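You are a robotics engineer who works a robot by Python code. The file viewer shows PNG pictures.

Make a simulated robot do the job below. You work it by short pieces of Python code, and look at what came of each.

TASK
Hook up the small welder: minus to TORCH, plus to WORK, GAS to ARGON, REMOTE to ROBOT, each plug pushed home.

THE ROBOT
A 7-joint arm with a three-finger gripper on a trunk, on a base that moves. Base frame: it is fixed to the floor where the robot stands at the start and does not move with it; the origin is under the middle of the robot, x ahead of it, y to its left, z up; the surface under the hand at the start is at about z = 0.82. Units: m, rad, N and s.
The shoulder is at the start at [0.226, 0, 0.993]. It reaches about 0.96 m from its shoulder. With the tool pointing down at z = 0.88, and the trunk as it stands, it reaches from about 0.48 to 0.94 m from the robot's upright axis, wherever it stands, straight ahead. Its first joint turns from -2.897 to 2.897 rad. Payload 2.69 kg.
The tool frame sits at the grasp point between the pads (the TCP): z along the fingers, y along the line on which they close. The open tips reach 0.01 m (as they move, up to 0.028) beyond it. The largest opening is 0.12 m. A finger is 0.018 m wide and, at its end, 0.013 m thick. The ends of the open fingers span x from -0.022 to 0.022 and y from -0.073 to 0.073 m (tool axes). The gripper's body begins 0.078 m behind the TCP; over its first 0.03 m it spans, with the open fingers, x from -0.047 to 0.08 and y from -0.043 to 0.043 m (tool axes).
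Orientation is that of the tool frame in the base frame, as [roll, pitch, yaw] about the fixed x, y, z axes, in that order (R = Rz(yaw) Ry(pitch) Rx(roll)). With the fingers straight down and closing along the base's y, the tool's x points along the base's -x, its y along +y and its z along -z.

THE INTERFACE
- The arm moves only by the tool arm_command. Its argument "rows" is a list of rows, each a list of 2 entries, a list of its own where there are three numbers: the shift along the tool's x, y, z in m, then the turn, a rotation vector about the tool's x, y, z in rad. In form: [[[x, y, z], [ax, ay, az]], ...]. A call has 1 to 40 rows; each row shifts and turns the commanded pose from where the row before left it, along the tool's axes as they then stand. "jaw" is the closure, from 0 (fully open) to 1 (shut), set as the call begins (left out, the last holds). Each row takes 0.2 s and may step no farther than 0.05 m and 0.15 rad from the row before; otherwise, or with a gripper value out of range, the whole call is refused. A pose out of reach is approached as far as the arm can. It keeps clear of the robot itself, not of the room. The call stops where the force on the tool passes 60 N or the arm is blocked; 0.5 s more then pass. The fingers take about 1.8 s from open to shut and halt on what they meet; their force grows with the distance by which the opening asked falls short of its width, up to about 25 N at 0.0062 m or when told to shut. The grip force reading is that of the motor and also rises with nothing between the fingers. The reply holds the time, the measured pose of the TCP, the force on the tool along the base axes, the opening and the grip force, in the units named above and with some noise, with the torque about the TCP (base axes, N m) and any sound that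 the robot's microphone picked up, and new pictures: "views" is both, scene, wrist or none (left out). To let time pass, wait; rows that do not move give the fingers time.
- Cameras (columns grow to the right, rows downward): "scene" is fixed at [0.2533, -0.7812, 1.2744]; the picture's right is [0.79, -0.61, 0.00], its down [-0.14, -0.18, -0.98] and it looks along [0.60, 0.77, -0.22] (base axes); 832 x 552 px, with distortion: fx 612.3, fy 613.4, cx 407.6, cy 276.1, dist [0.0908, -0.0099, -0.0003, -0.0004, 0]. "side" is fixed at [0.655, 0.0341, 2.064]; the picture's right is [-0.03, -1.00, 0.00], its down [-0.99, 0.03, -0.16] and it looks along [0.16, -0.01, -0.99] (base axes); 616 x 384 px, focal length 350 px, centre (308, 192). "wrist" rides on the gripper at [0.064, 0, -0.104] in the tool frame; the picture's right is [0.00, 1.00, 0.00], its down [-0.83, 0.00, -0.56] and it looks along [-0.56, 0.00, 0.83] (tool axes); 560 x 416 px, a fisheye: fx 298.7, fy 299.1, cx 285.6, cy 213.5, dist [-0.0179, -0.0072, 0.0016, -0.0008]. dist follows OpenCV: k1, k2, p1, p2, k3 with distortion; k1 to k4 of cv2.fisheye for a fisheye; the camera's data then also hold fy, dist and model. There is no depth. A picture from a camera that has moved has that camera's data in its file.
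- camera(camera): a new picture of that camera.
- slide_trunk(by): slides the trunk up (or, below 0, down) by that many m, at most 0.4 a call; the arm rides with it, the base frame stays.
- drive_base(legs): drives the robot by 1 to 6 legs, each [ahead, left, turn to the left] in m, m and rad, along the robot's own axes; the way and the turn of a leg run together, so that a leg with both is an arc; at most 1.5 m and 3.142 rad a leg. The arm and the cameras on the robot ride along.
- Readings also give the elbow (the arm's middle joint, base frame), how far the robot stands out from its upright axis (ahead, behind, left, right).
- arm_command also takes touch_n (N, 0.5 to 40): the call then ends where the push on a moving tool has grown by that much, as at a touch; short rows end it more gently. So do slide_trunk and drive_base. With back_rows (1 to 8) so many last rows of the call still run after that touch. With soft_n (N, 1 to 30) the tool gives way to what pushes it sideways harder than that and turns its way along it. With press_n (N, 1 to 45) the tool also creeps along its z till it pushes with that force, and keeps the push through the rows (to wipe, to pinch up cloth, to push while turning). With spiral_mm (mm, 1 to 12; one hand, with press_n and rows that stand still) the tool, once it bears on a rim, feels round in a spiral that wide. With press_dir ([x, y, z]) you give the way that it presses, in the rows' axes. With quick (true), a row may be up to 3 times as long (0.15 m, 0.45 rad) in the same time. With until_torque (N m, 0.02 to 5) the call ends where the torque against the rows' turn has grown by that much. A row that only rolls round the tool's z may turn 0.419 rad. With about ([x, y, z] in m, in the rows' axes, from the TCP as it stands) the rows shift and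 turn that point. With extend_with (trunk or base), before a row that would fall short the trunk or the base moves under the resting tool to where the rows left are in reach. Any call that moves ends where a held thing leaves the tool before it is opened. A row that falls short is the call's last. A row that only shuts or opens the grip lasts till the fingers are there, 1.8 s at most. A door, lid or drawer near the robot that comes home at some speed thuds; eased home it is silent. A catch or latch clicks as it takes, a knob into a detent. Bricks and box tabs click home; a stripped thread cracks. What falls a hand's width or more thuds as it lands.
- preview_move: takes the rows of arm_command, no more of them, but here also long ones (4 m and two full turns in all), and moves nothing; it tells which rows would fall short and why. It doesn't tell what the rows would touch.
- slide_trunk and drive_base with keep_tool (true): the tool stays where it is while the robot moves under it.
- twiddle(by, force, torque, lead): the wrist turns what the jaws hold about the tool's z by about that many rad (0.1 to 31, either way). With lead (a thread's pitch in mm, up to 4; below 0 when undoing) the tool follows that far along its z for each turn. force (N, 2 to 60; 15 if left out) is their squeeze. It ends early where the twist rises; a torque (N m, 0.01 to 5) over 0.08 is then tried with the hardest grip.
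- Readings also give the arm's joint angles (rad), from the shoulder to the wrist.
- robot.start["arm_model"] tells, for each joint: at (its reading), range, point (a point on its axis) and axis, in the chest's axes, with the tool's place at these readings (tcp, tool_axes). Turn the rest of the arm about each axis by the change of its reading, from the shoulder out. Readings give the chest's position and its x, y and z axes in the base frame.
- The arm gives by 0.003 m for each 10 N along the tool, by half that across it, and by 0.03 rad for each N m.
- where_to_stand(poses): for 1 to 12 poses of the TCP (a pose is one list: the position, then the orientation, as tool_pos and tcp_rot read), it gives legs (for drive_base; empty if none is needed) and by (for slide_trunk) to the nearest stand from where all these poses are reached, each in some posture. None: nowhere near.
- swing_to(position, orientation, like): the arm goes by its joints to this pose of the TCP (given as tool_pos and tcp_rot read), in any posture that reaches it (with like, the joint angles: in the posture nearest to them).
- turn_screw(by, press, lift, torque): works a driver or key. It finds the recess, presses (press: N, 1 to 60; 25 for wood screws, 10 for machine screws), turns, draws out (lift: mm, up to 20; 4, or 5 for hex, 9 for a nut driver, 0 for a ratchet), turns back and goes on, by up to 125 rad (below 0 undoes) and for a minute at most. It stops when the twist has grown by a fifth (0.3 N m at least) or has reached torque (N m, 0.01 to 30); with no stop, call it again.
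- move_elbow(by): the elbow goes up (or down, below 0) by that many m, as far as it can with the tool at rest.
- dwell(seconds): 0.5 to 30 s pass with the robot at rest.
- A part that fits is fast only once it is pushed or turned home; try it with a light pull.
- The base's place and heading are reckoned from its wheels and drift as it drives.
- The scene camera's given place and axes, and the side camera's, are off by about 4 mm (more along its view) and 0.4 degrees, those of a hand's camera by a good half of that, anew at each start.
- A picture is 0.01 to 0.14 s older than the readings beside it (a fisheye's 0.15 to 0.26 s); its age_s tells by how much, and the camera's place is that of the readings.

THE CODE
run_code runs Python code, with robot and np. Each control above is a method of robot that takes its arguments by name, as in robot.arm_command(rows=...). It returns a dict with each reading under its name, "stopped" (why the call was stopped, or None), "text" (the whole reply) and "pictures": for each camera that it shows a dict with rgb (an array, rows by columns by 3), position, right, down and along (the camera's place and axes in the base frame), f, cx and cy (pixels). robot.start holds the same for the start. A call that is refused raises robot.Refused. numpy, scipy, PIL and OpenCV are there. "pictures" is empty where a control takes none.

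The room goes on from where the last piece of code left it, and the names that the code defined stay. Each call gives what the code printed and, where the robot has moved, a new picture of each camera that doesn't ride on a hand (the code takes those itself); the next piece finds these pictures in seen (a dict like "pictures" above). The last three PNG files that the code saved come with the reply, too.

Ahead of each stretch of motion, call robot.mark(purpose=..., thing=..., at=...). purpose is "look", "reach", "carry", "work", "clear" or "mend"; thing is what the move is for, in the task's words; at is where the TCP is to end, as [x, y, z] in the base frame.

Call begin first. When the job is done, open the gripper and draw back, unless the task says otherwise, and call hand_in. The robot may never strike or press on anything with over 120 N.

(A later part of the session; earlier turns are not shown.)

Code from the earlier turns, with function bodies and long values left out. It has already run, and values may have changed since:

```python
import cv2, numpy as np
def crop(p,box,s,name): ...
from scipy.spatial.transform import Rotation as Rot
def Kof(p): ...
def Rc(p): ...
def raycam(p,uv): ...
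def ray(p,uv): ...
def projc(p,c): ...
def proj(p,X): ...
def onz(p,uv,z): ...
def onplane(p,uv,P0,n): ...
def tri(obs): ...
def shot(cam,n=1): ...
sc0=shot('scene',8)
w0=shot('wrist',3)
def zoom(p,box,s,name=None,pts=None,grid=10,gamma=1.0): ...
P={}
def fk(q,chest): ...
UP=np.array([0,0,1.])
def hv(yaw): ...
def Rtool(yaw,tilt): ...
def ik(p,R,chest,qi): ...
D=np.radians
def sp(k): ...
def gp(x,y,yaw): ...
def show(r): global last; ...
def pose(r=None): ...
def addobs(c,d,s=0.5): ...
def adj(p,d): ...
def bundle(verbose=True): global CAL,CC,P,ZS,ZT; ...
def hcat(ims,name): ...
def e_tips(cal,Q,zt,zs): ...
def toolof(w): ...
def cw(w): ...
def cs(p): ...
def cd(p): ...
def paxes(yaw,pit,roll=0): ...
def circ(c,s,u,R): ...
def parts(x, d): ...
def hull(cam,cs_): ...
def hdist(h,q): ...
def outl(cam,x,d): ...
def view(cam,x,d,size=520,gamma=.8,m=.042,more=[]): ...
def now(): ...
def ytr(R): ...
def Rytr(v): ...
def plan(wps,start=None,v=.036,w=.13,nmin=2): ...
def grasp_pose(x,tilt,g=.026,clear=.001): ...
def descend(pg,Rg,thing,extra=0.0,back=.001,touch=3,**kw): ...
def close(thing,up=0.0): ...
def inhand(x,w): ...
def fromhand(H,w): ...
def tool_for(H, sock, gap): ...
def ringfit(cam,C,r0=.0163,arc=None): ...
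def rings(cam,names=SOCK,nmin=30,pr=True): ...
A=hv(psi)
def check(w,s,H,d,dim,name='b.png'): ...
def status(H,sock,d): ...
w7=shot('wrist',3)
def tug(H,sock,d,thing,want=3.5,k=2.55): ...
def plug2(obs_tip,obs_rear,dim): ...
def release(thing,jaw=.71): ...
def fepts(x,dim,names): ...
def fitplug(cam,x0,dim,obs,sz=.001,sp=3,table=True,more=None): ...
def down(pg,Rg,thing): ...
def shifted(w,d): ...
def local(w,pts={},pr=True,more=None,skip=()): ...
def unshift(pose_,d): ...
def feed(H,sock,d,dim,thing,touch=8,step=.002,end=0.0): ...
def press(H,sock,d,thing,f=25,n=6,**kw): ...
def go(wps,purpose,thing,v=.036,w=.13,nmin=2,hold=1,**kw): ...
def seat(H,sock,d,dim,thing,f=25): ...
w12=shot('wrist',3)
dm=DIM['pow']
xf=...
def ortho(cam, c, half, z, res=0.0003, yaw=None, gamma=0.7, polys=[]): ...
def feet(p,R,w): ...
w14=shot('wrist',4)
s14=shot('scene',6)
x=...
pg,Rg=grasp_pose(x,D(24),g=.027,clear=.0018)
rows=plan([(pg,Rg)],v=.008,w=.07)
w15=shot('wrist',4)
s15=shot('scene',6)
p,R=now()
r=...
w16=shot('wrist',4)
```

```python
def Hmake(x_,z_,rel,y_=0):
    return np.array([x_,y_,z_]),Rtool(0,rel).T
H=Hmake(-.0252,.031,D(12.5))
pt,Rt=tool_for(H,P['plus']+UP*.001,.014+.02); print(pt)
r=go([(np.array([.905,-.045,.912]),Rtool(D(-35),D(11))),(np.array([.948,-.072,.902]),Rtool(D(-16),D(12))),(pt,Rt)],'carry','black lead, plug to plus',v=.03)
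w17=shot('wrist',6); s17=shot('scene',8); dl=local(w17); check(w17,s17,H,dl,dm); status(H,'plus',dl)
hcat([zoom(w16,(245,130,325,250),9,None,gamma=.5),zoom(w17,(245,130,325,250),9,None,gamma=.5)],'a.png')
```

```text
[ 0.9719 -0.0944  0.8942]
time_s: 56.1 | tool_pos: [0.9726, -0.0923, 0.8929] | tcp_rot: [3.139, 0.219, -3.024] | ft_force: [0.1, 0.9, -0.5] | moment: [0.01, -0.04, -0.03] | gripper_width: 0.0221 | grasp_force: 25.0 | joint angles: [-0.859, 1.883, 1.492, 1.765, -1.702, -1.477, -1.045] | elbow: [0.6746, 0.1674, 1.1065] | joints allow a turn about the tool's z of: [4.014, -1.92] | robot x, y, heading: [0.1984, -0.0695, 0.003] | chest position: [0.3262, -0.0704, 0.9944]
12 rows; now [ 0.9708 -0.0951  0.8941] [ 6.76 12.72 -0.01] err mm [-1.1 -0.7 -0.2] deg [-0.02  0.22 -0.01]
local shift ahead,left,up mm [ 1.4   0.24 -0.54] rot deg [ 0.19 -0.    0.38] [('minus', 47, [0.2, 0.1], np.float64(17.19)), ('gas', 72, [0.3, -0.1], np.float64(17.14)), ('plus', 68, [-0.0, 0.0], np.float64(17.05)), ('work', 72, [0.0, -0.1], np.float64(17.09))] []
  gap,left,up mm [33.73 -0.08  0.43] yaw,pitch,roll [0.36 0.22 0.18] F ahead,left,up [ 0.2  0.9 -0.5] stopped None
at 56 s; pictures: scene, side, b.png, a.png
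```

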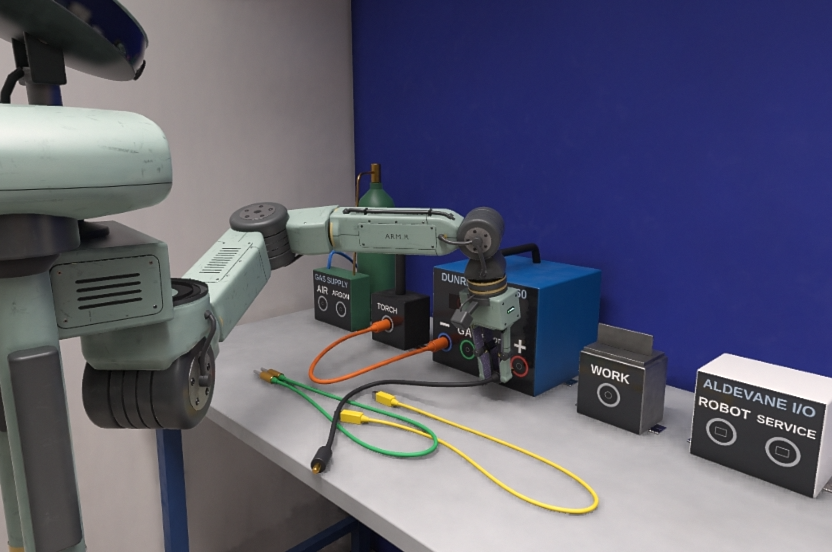

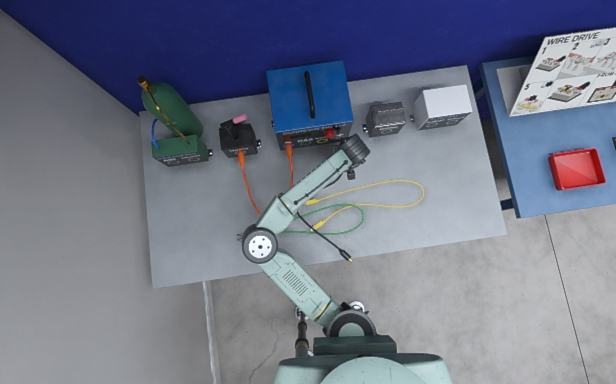

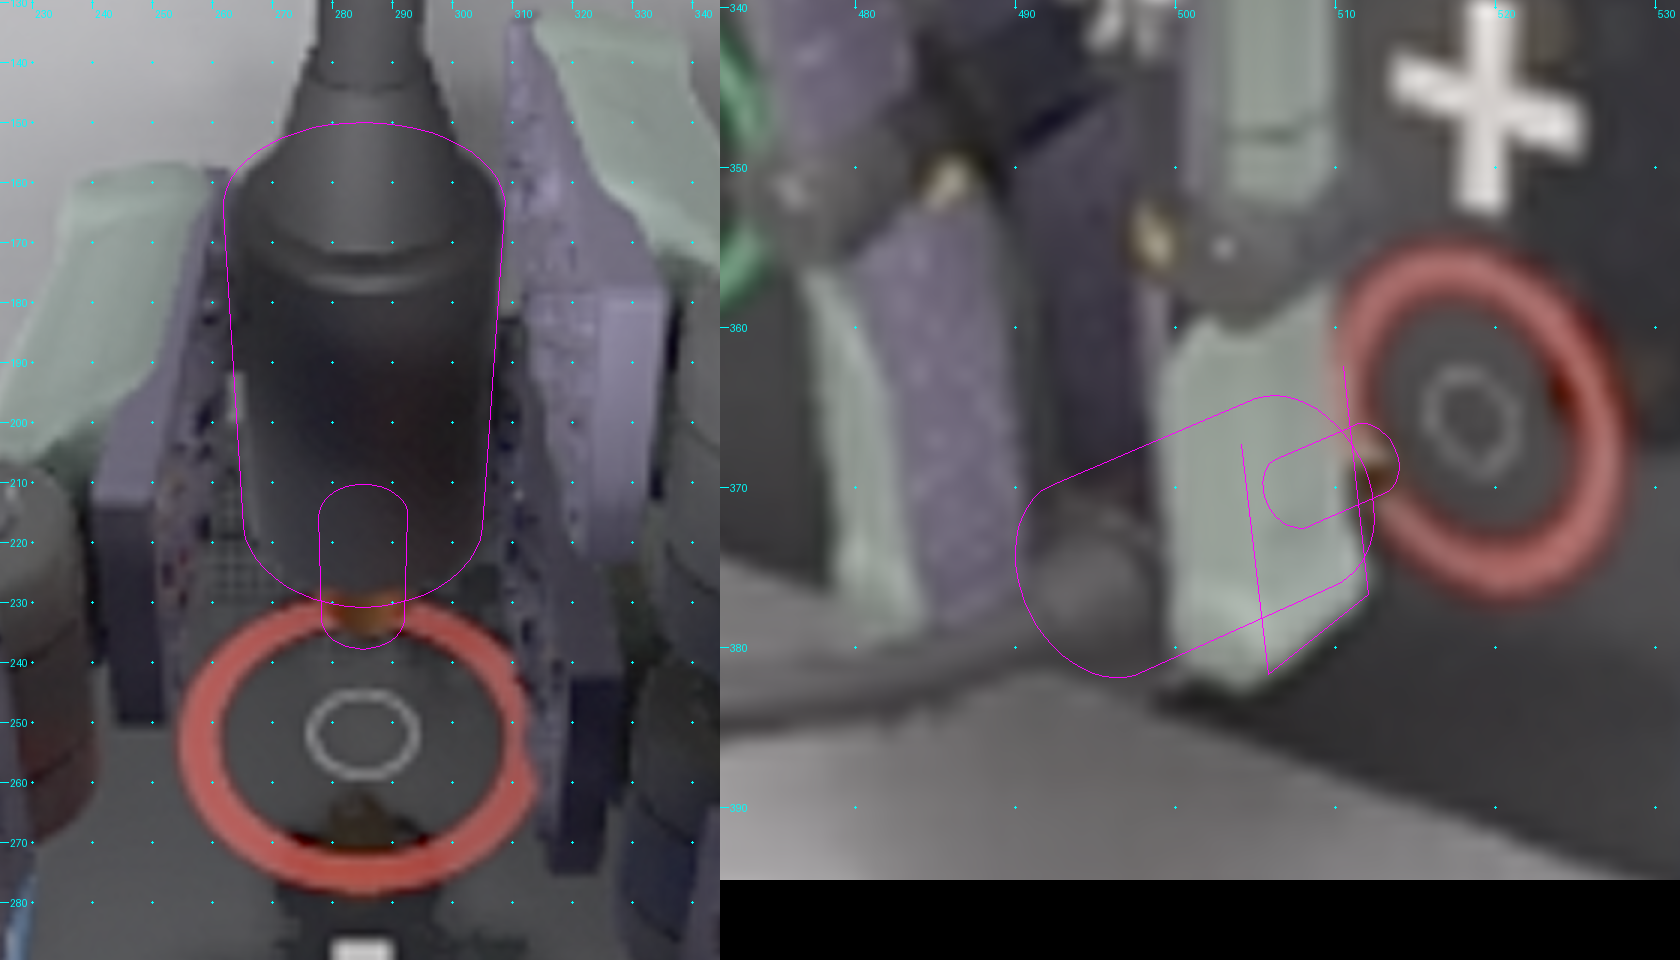

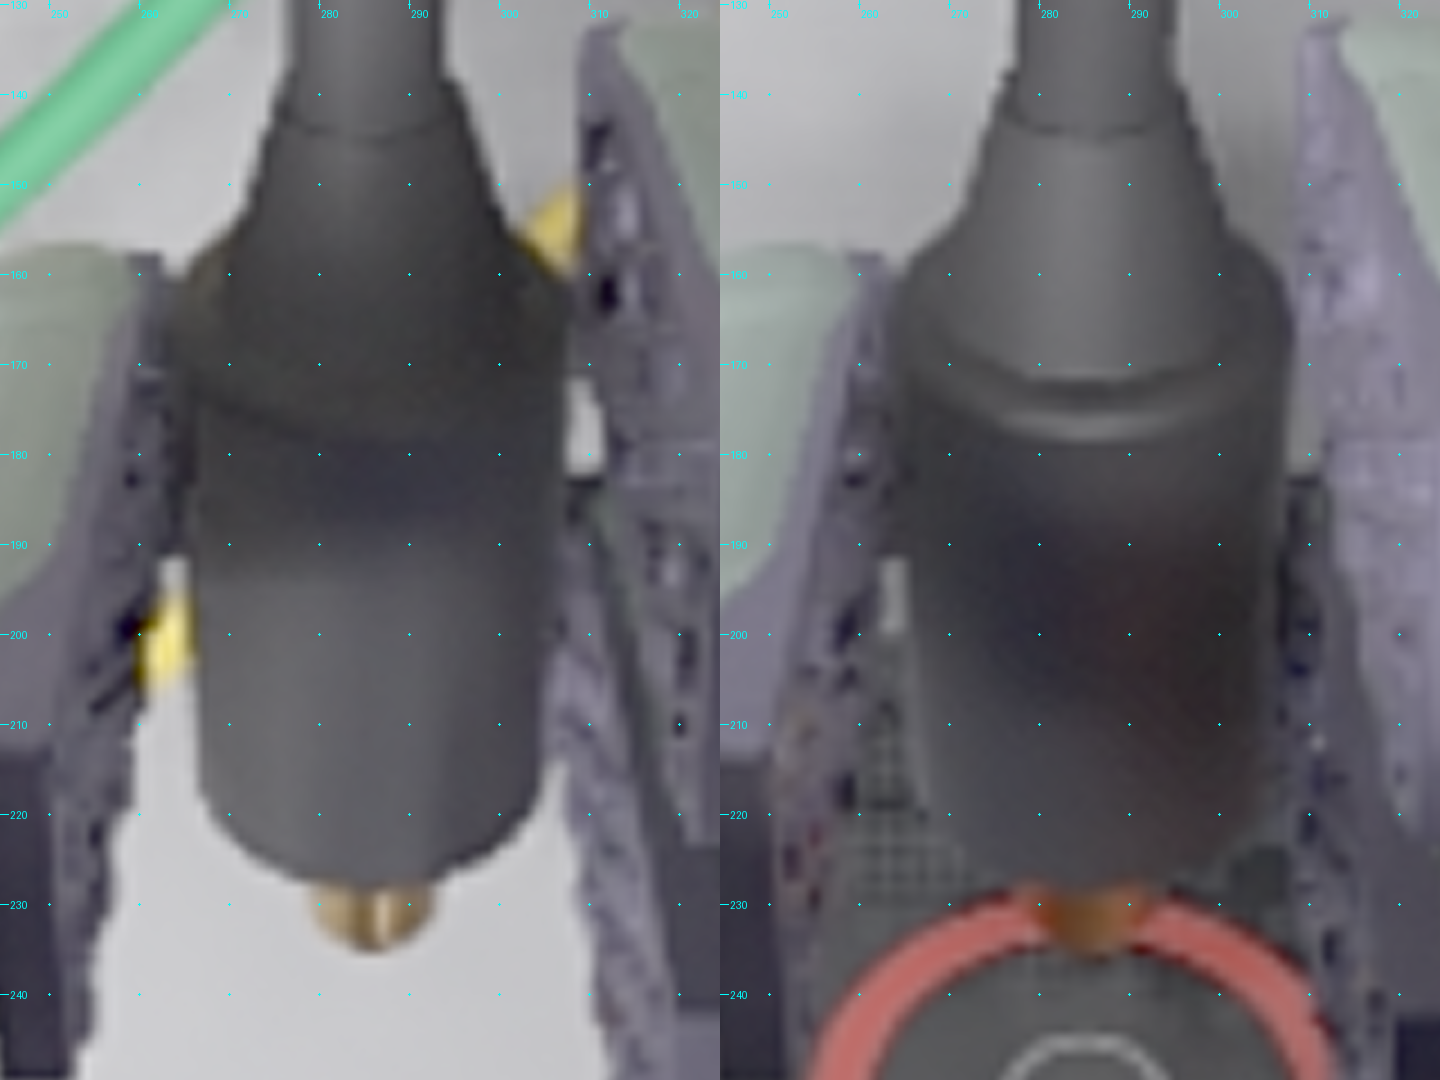

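```python
ww=shifted(w17,dl); x0=fromhand(H,ww)
rear=lambda x,dim=dm:x[:3]-paxes(*x[3:5])[0]*dim['L']; tipp=lambda x,dim=dm:x[:3]+paxes(*x[3:5])[0]*dim['l']
print(proj(cs(s17),rear(x0)),proj(cs(s17),tipp(x0)))
x=fitplug(cw(ww),x0,dm,{'small':(285.2,144.7),'base':(285.1,172),'front':(285.5,228),'tip':(286,235.5)},table=False,sz=.002,more=lambda x:np.r_[proj(cs(s17),rear(x))-[495.3,376.2],proj(cs(s17),tipp(x))-[511.8,368.9]]/.5)
H=inhand(x,ww); print(H,np.degrees(np.arcsin(H[1][2,0])))
for q in ([-.022,0,.028],[-.047,0,-.078],[-.047,0,-.088]): print(q,(np.array(q)-H[0])@H[1][:,0])
check(w17,s17,H,dl,dm); status(H,'plus',dl)
p,R=toolof(ww); bx=np.array([[-.047,y,z] for y,z in((-.025,-.088),(-.025,-.125),(.025,-.125),(.025,-.088),(-.025,-.088))])
a=zoom(s17,(460,270,540,350),10,None,pts=[proj(cs(s17),bx@R.T+p)],gamma=.6)
p,R=toolof(w0); b=zoom(sc0,(110,190,190,270),10,None,pts=[proj(cs(sc0),bx@R.T+p)],gamma=.6); hcat([a,b],'a.png')
```

```text
[495.0304 375.6984] [512.1069 368.2255]
fit [ 1.0045 -0.0903  0.8671] [ 7.7  -1.38] res [-0.4 -0.1  0.4 -0.8  0.6  2.  -0.3 -1.2 -0.5 -0.9  0.4 -0.5  0.9  0.5]
(array([-0.026 ,  0.0003,  0.033 ]), array([[-0.9698,  0.0102, -0.2436],
       [ 0.0097,  0.9999,  0.0034],
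       [ 0.2437,  0.0009, -0.9699]])) 14.102456861624724
[-0.022, 0, 0.028] -0.00512889625092554
[-0.047, 0, -0.078] -0.006711168252647946
[-0.047, 0, -0.088] -0.009147734252536871
  gap,left,up mm [32.48  0.25 -1.34] yaw,pitch,roll [ 0.92 -1.38 -0.  ] F ahead,left,up [ 0.2  0.9 -0.5] stopped None
at 56 s; pictures: b.png, a.png
```

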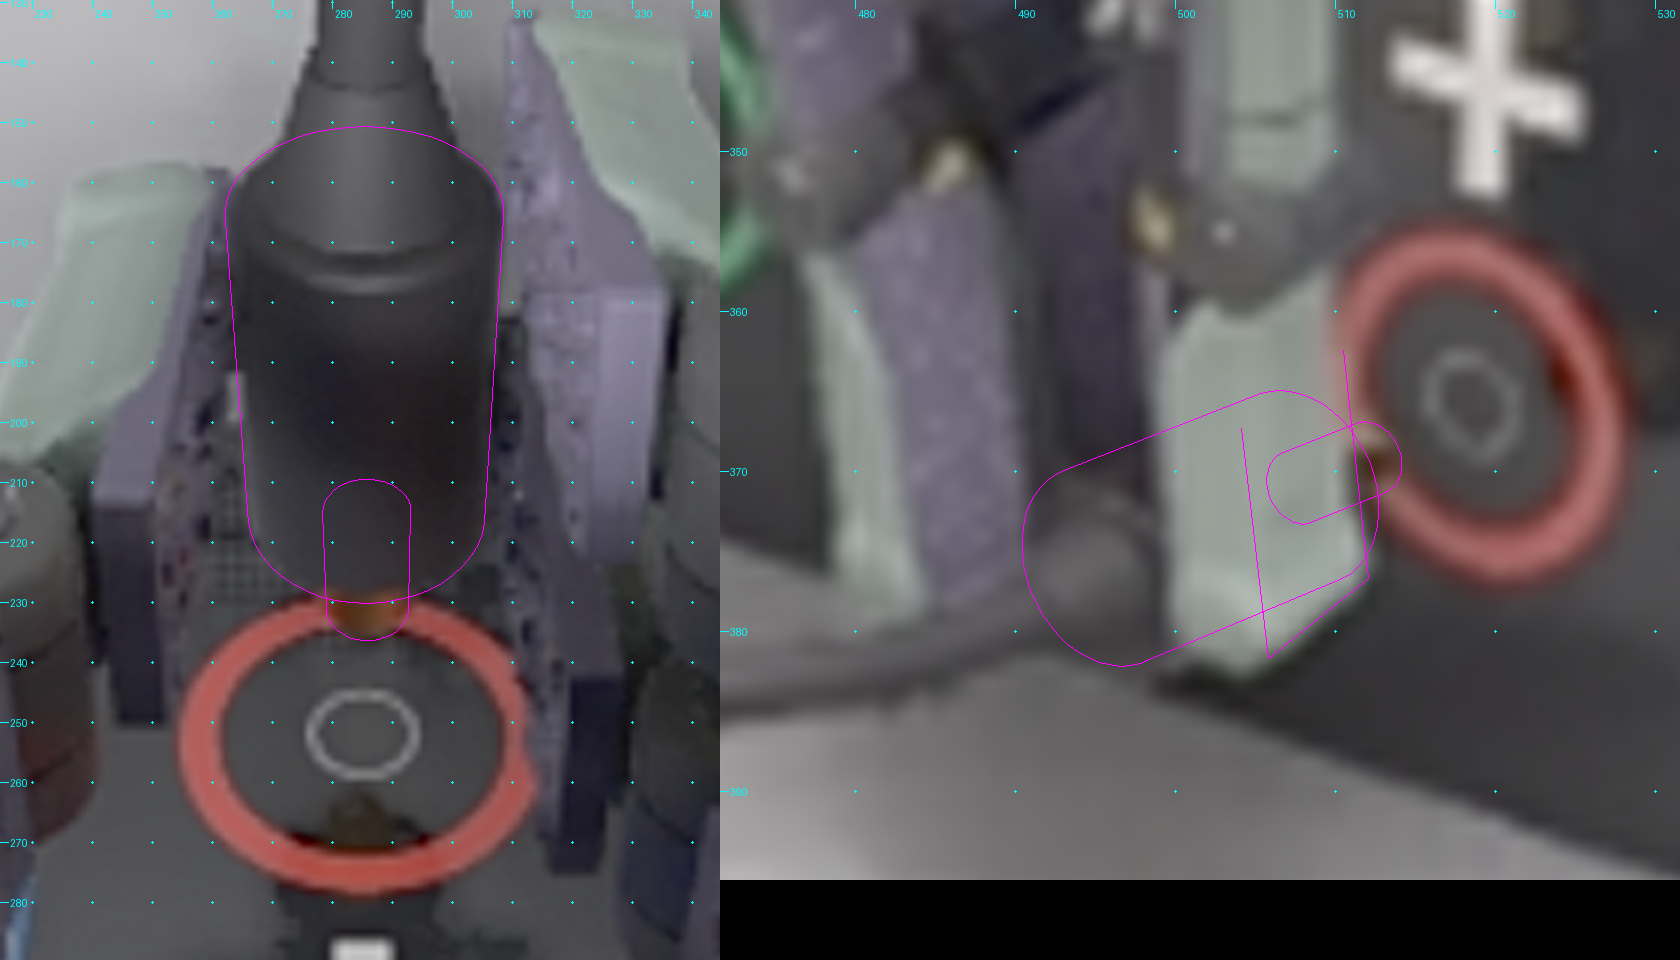

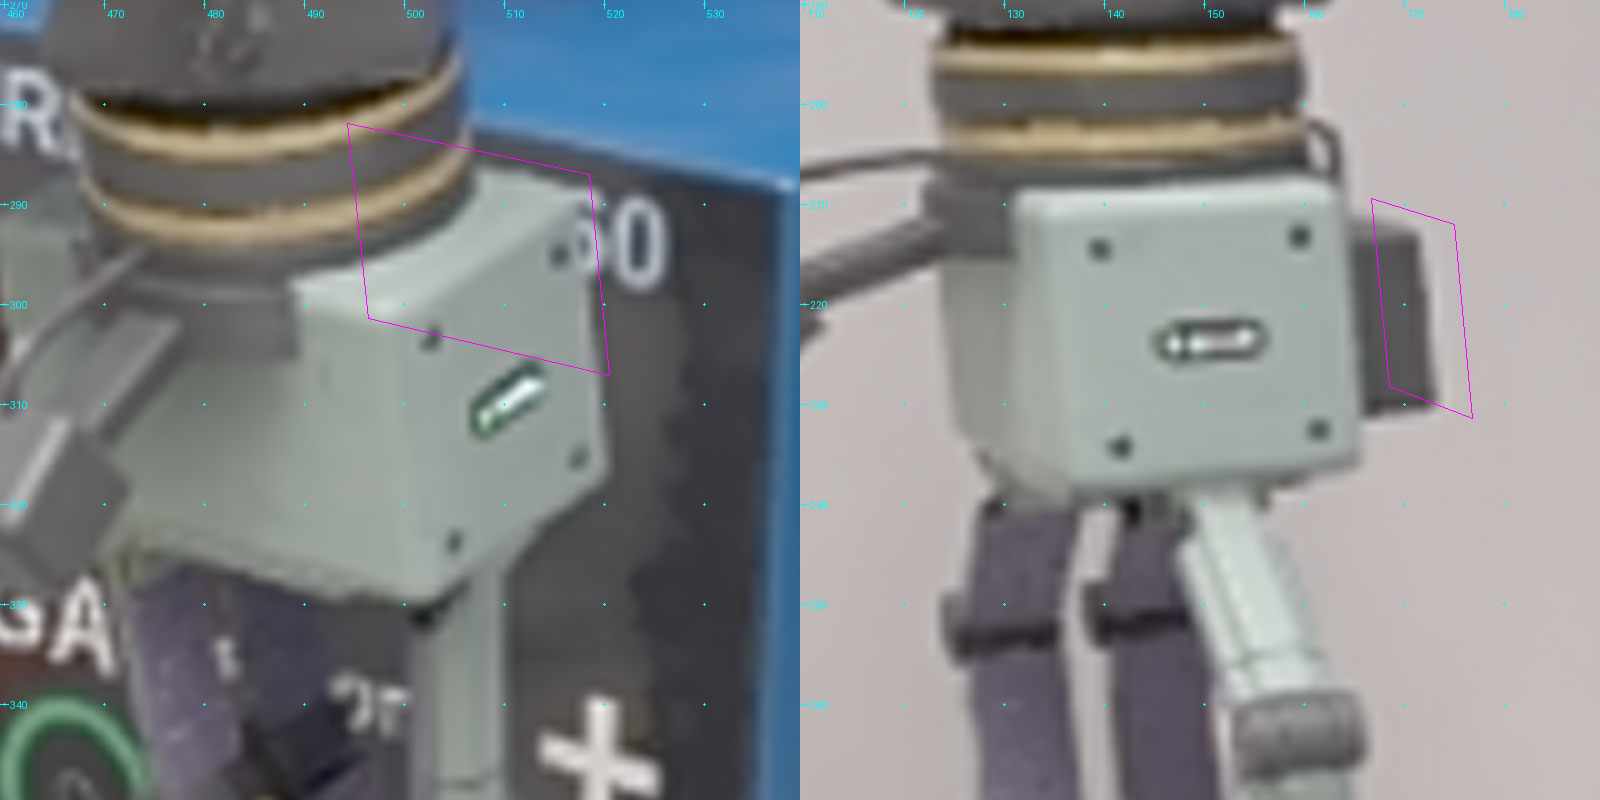

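```python
H=Hmake(-.0257,.0326,D(13.8),.0003)
seat(H,'plus',dl,dm,'black plug into plus')
w18=shot('wrist',3); s18=shot('scene',8); d18=shot('side',8); dd=local(w18); check(w18,s18,H,dd,dm,'c.png'); status(H,'plus',dd)
zoom(s18,(280,400,400,490),12,'a.png',gamma=.7); zoom(d18,(290,200,380,280),12,'b.png',gamma=.8)
```

```text
time_s: 59.3 | tool_pos: [0.9977, -0.0896, 0.8935] | tcp_rot: [3.139, 0.234, -3.03] | ft_force: [0.7, 0.6, 0.4] | moment: [0.03, -0.02, -0.05] | gripper_width: 0.0221 | grasp_force: 24.7 | joint angles: [-0.819, 1.866, 1.503, 1.681, -1.676, -1.478, -0.995] | elbow: [0.6896, 0.158, 1.1027] | joints allow a turn about the tool's z of: [4.014, -2.094] | robot x, y, heading: [0.1984, -0.0695, 0.003] | chest position: [0.3263, -0.0703, 0.9944] | stopped in row 12: the force on the tool changed by as much as was asked; the commanded pose now lies on the row's line, as far along as the tool got
  gap,left,up mm [ 6.78  0.91 -0.42] yaw,pitch,roll [ 0.14 -0.4   0.37] F ahead,left,up [0.8 0.5 0.4] stopped stopped in row 12: the force on the tool changed by as much as was asked; the commanded pose now lies on the row's line, as far along as the tool got
time_s: 60.6 | tool_pos: [1.0024, -0.0887, 0.8947] | tcp_rot: [3.14, 0.221, -3.029] | ft_force: [-16.7, 1.4, -0.6] | mean force: [-15.93, 1.8, -0.21] | moment: [0.06, 0.44, 0.1] | gripper_width: 0.0221 | grasp_force: 25.0 | joint angles: [-0.799, 1.859, 1.506, 1.641, -1.681, -1.491, -0.974] | elbow: [0.6903, 0.1503, 1.0977] | joints allow a turn about the tool's z of: [3.84, -2.094] | robot x, y, heading: [0.1984, -0.0695, 0.003] | chest position: [0.3254, -0.0687, 0.9944] | heard: snap
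  gap,left,up mm [ 0.99  1.43 -0.33] yaw,pitch,roll [ 0.12 -1.18  0.27] F ahead,left,up [-15.6   3.7  -0.2] stopped None
time_s: 61.5 | tool_pos: [1.002, -0.0888, 0.8944] | tcp_rot: [3.139, 0.239, -3.025] | ft_force: [4.6, 2.1, -0.2] | mean force: [3.61, 1.5, 0.28] | moment: [0.04, -0.08, 0.03] | gripper_width: 0.0221 | grasp_force: 24.6 | joint angles: [-0.81, 1.861, 1.503, 1.663, -1.663, -1.48, -0.991] | elbow: [0.6906, 0.1527, 1.0998] | joints allow a turn about the tool's z of: [3.84, -2.094] | robot x, y, heading: [0.1985, -0.0695, 0.003] | chest position: [0.3263, -0.0697, 0.9928]
  gap,left,up mm [0.3  1.16 0.19] yaw,pitch,roll [ 0.4  -0.1   0.32] F ahead,left,up [3.8 1.1 0.3] stopped None
local shift ahead,left,up mm [ 0.62  0.05 -0.77] rot deg [0.12 0.   0.23] [('minus', 48, [0.2, 0.1], np.float64(17.16)), ('gas', 72, [0.1, -0.0], np.float64(17.09)), ('remote', 32, [-0.0, 0.0], np.float64(17.13)), ('work', 72, [-0.2, -0.0], np.float64(17.15))] []
  gap,left,up mm [ 1.08  0.86 -0.04] yaw,pitch,roll [ 0.25 -0.11  0.25] F ahead,left,up [3.8 1.1 0.3] stopped None
at 62 s; pictures: scene, side, c.png, a.png, b.png
```

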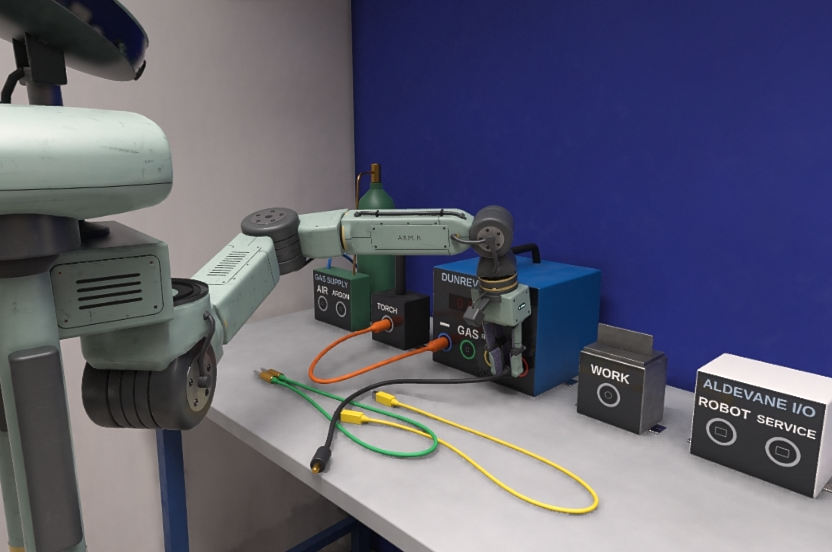

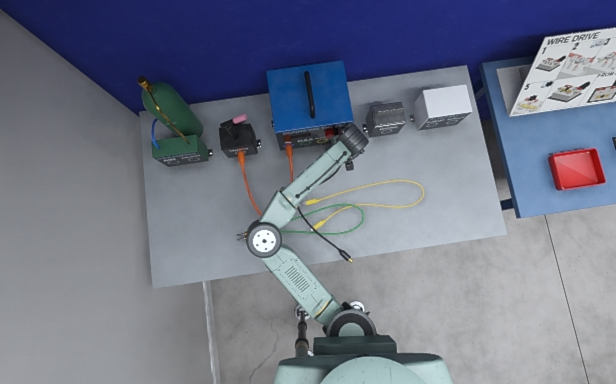

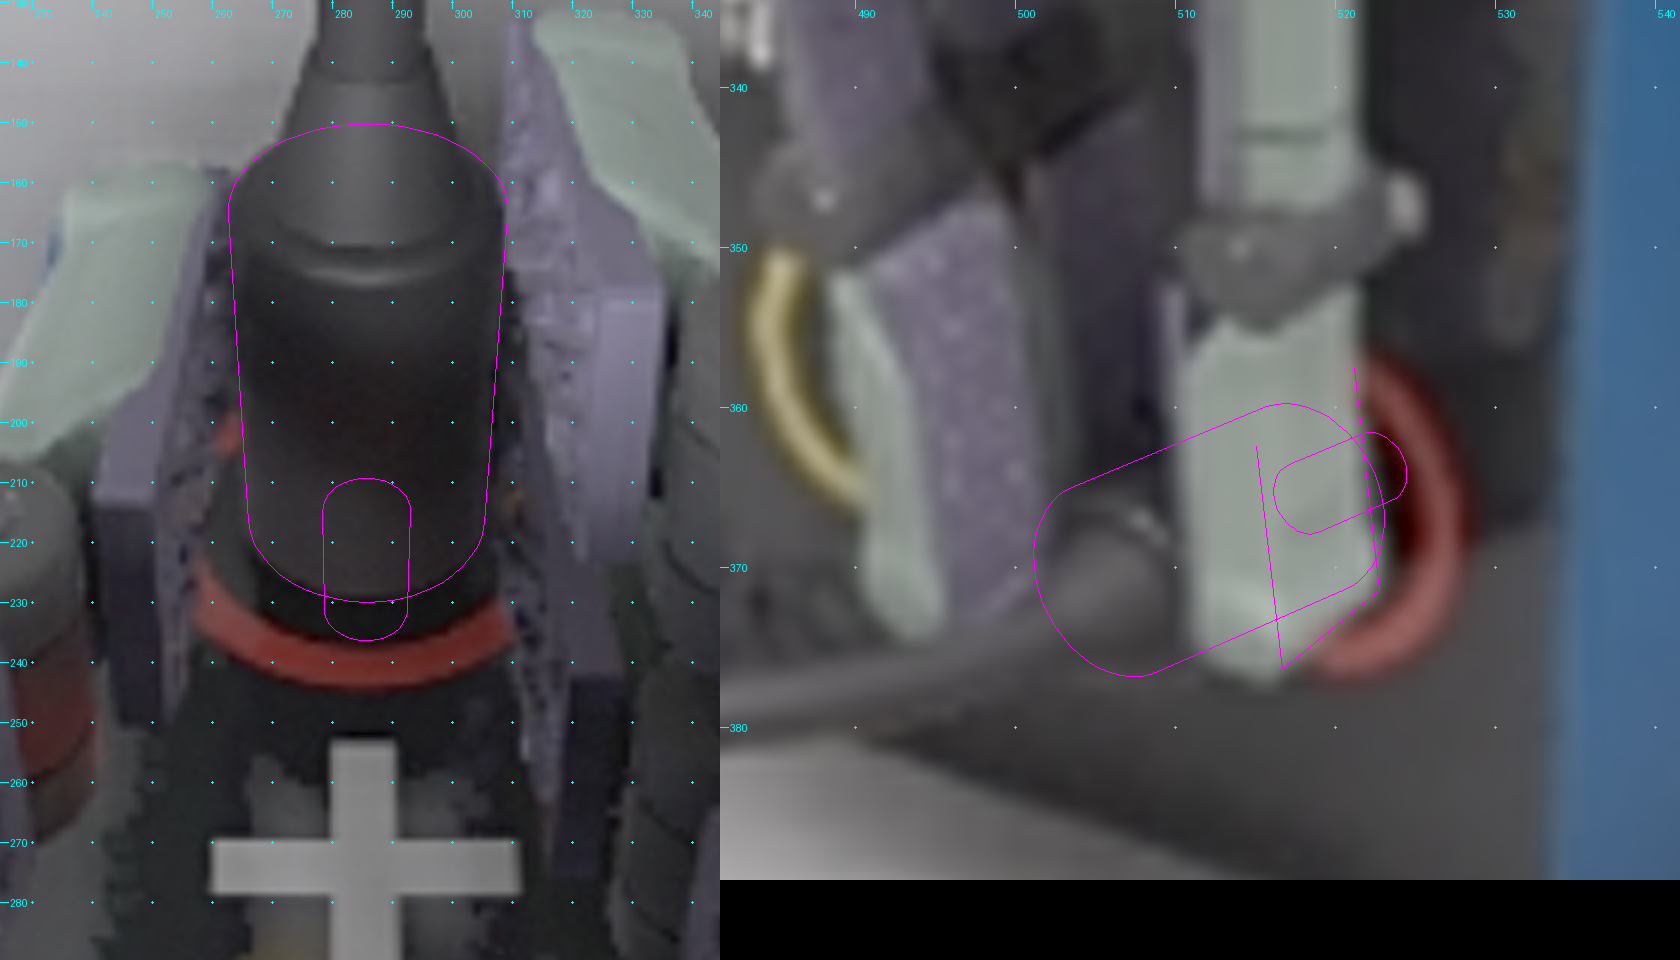

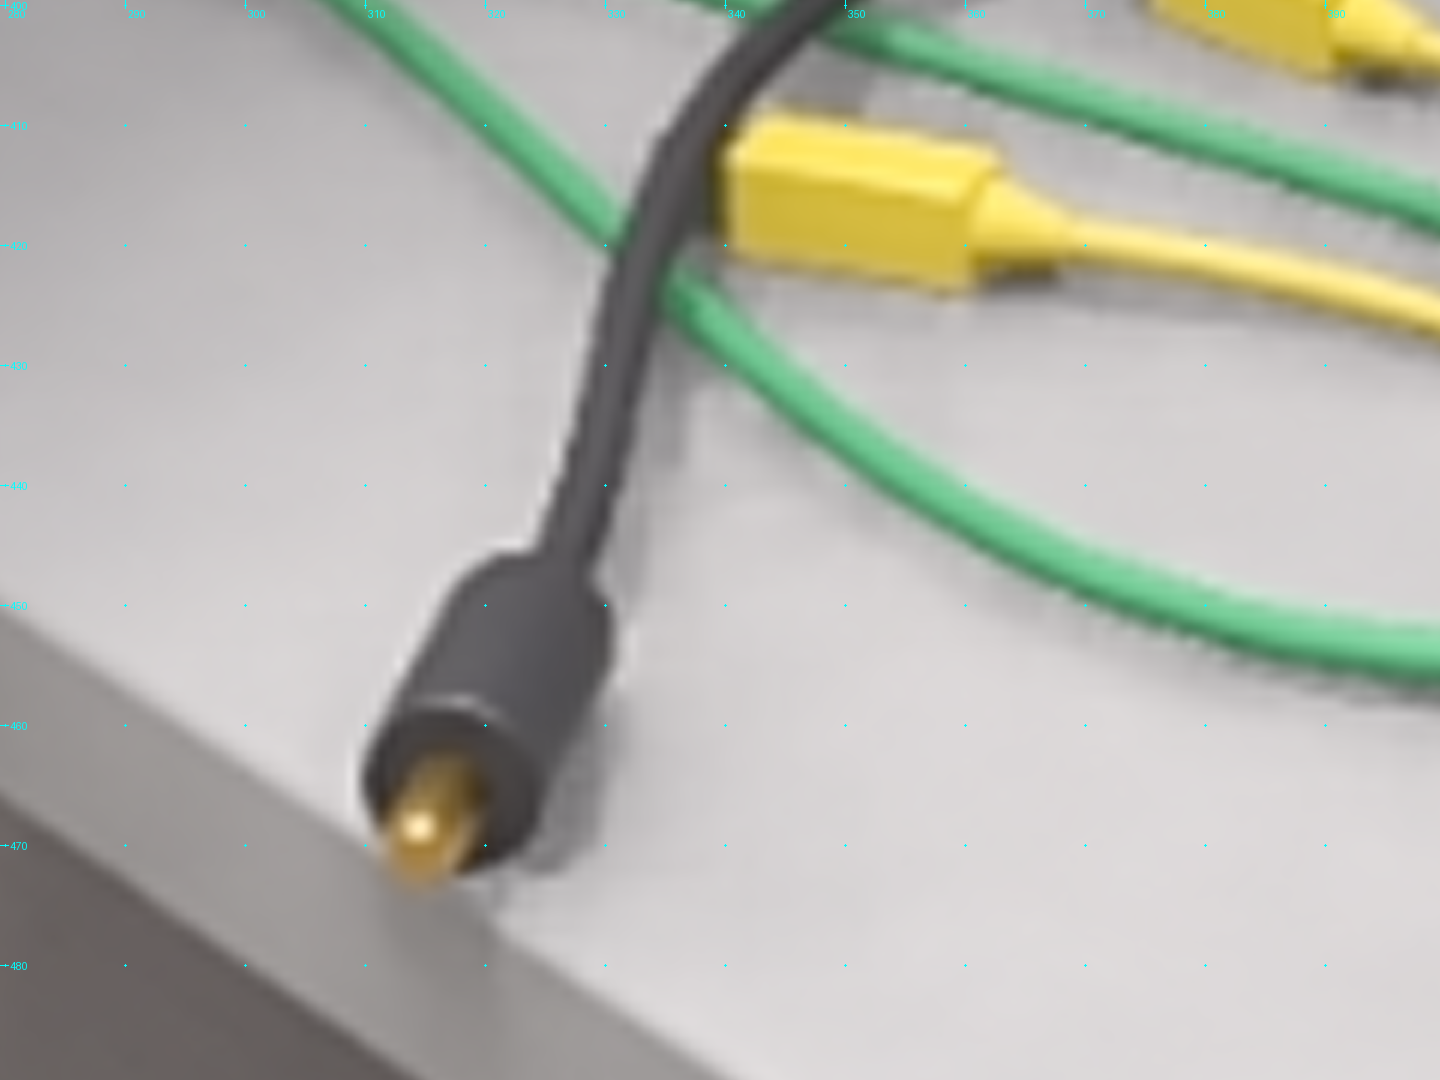

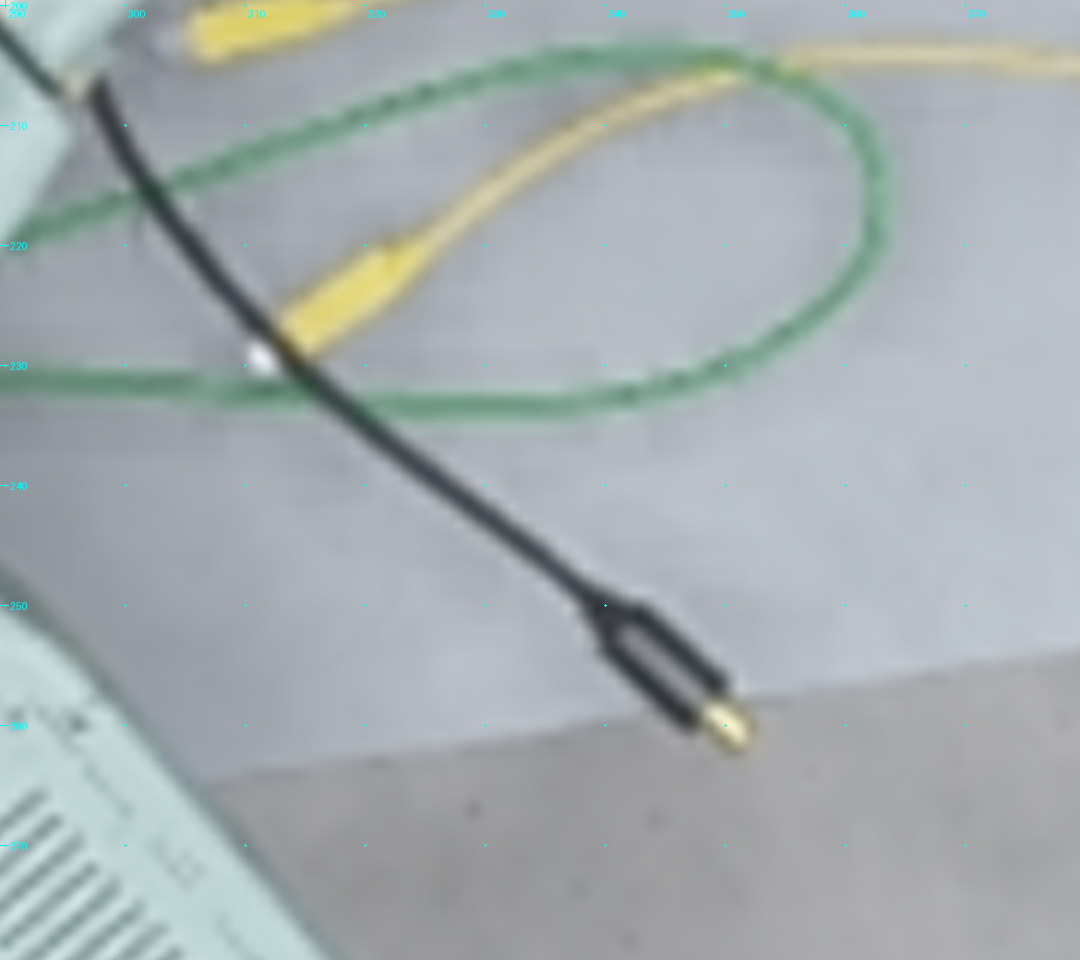

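```python
w18=shot('wrist',12)
def boost(w,k):
    q=dict(w); q['rgbf']=np.clip(w['rgbf']*k,0,255); return q
hcat([zoom(boost(w18,3),(255,200,315,255),10,None,gamma=.8),zoom(boost(w7,2),(255,200,315,255),10,None,gamma=.8),zoom(boost(w12,2),(255,200,315,255),10,None,gamma=.8)],'a.png')
for w in (w18,w7,w12): print((w['rgbf'][222:250,282:289]@[.3,.59,.11]).mean(1).round(0))
x=plug2([(cs(s18),np.array((314.6,470.3))),(cd(d18),np.array((351.6,261.6)))],[(cs(s18),np.array((323.2,452.8))),(cd(d18),np.array((341.3,251.8)))],dm); print(x[:3],np.degrees(x[3:]))
xb=x
hcat([view(cs(s18),x,dm,700),view(cd(d18),x,dm,700)],'b.png')
```

```text
[17. 17. 17. 17. 17. 17. 18.  9.  4.  4.  5.  5.  5.  4.  4.  8. 17. 28. 28. 29. 31. 30. 15.  9.  6.  7.  7.  7.]
[54. 55. 56. 57. 56. 55. 55. 56. 57. 57. 43. 21. 10. 12. 13. 13. 13. 14. 22. 36. 43. 42. 44. 45. 37. 24. 17. 16.]
[42. 43. 43. 42. 42. 42. 42. 43. 41. 33. 12. 10. 11. 12. 12. 11. 16. 28. 46. 47. 48. 50. 53. 32. 19. 15. 16. 14.]
tip [ 0.6064 -0.1158  0.8304] [-0.1  0.   0.2 -0.3] rear [ 0.6394 -0.0813  0.8295] [ 0. -0. -0.  0.] len 0.04774838252193044
[ 0.6156 -0.1061  0.8301] [-133.7465    0.995 ]
at 62 s; pictures: a.png, b.png
```

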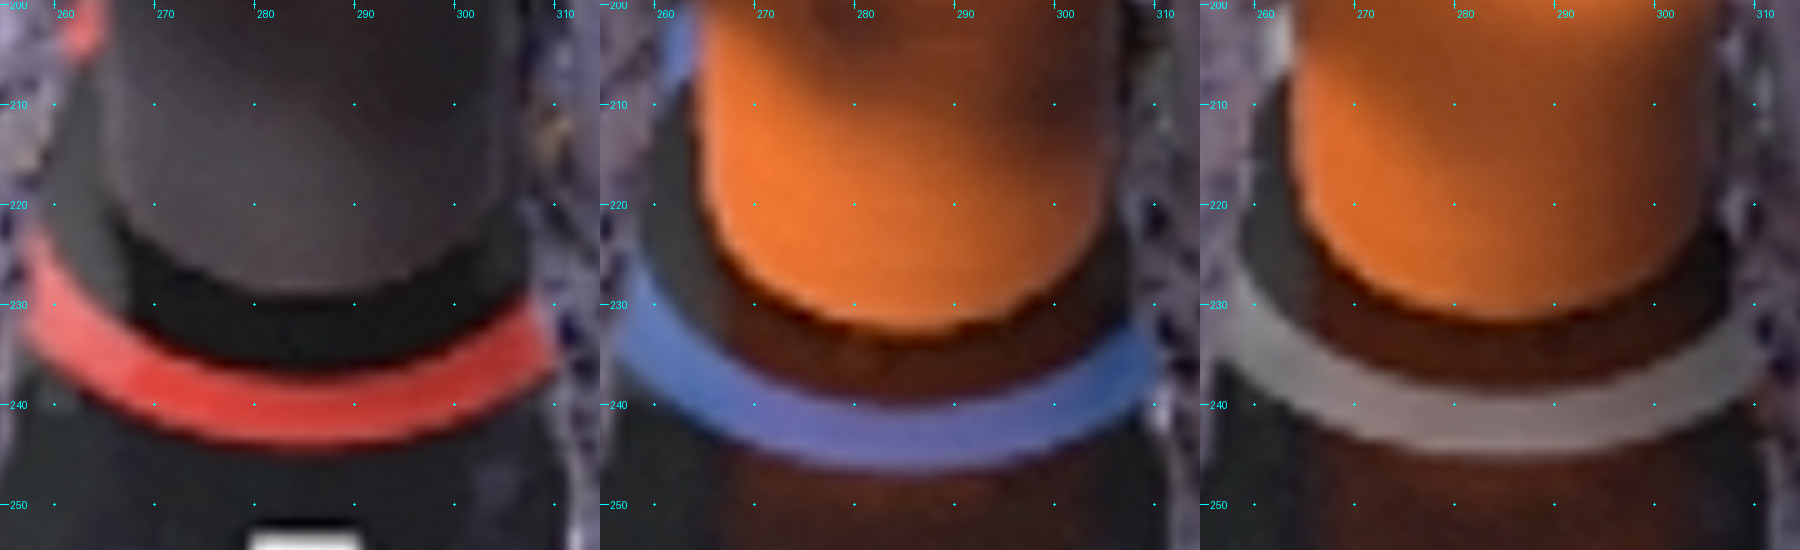

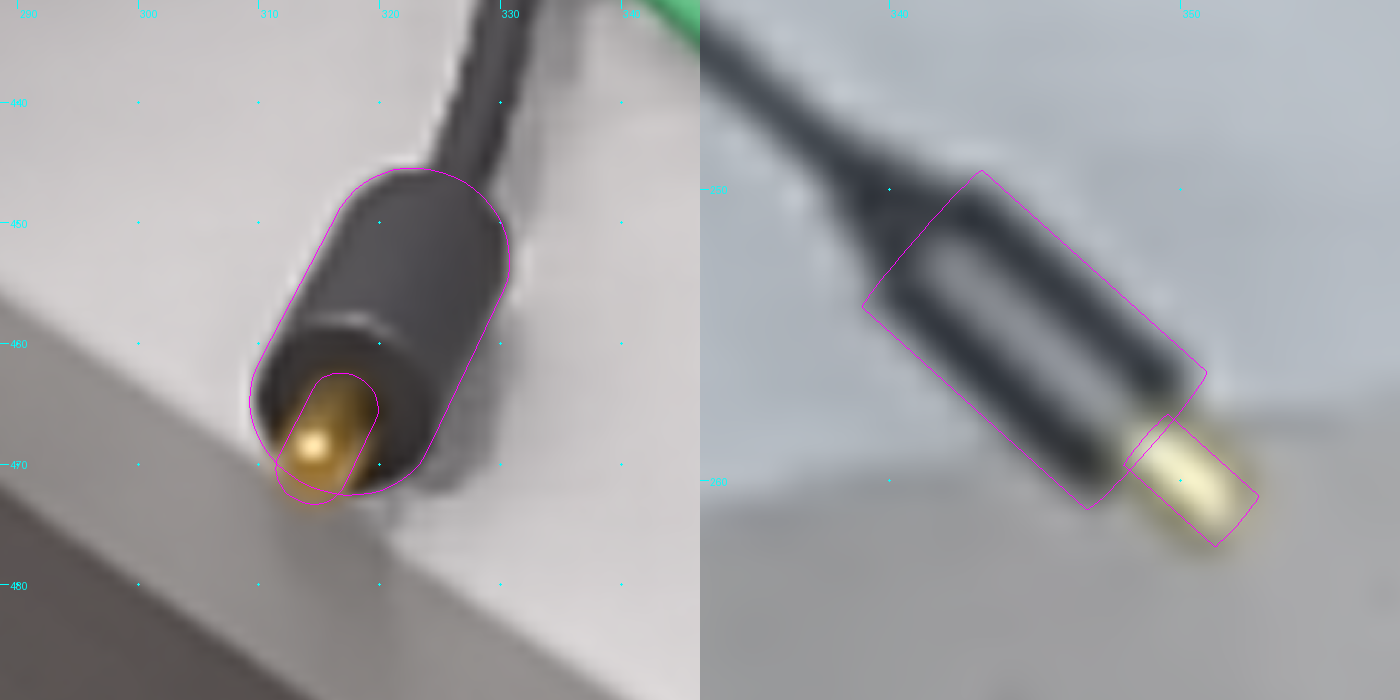

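```python
press(H,'plus',dd,'black plug into plus',26,8)
w19=shot('wrist',12); print((w19['rgbf'][222:250,282:289]@[.3,.59,.11]).mean(1).round(0))
zoom(boost(w19,3),(245,130,325,255),8,'a.png',gamma=.8)
pg,Rg=grasp_pose(xb,D(14)); print(pg)
p,R=now(); st=(p+UP*.04-A*.022,R)
wps=[(np.array([.80,-.09,.94]),Rtool(D(-65),D(14))),(pg+UP*.04,Rg)]
rows=plan([st])+plan(wps,start=st)+plan([(pg,Rg)],start=wps[-1]); print(len(rows))
print(robot.preview_move(rows=rows)['text'])
tl=lambda p,R:list(map(float,np.r_[p,Rot.from_matrix(R).as_euler('xyz')]))
print(robot.where_to_stand(poses=[tl(pg,Rg),tl(*tool_for(H,P['work'],0))])['text'])
wr=pg-Rg[:,2]*.2354; print(wr,np.linalg.norm(wr-[.4263,-.0695,.9925]))
```

```text
time_s: 63.3 | tool_pos: [1.0091, -0.0884, 0.8946] | tcp_rot: [3.134, 0.211, -3.029] | ft_force: [-22.0, 1.3, 0.2] | mean force: [-18.27, 1.83, 0.91] | moment: [0.04, 0.55, 0.04] | gripper_width: 0.0221 | grasp_force: 25.0 | joint angles: [-0.782, 1.852, 1.508, 1.609, -1.677, -1.506, -0.958] | elbow: [0.6977, 0.1503, 1.0932] | joints allow a turn about the tool's z of: [3.84, -2.094] | robot x, y, heading: [0.1983, -0.0695, 0.003] | chest position: [0.3242, -0.0682, 0.9934]
  gap,left,up mm [-4.28  0.59 -0.92] yaw,pitch,roll [ 0.09 -1.66  0.49] F ahead,left,up [-17.9   4.    0.9] stopped None
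[12. 12. 11.  7.  4.  5.  4.  4.  4.  5. 14. 21. 23. 24. 25. 27. 20.  6.  6.  6.  7.  7.  7.  5.  4. 15. 59. 71.]
[ 0.6378 -0.083   0.8537]
27
would fall short: row 26 (row 26: joint 4 at its end (1 is at the shoulder); short by 0.008 m and 0.0 rad; the last pose is in reach with the trunk moved by -0.05 m; with extend_with the robot looks for a place from which the rows are in reach)
legs: [[0.0, -0.075, 0.0]]
by: 0.0
[ 0.6771 -0.0418  1.0822] 0.2678160871241136
at 63 s; pictures: scene, side, a.png
```

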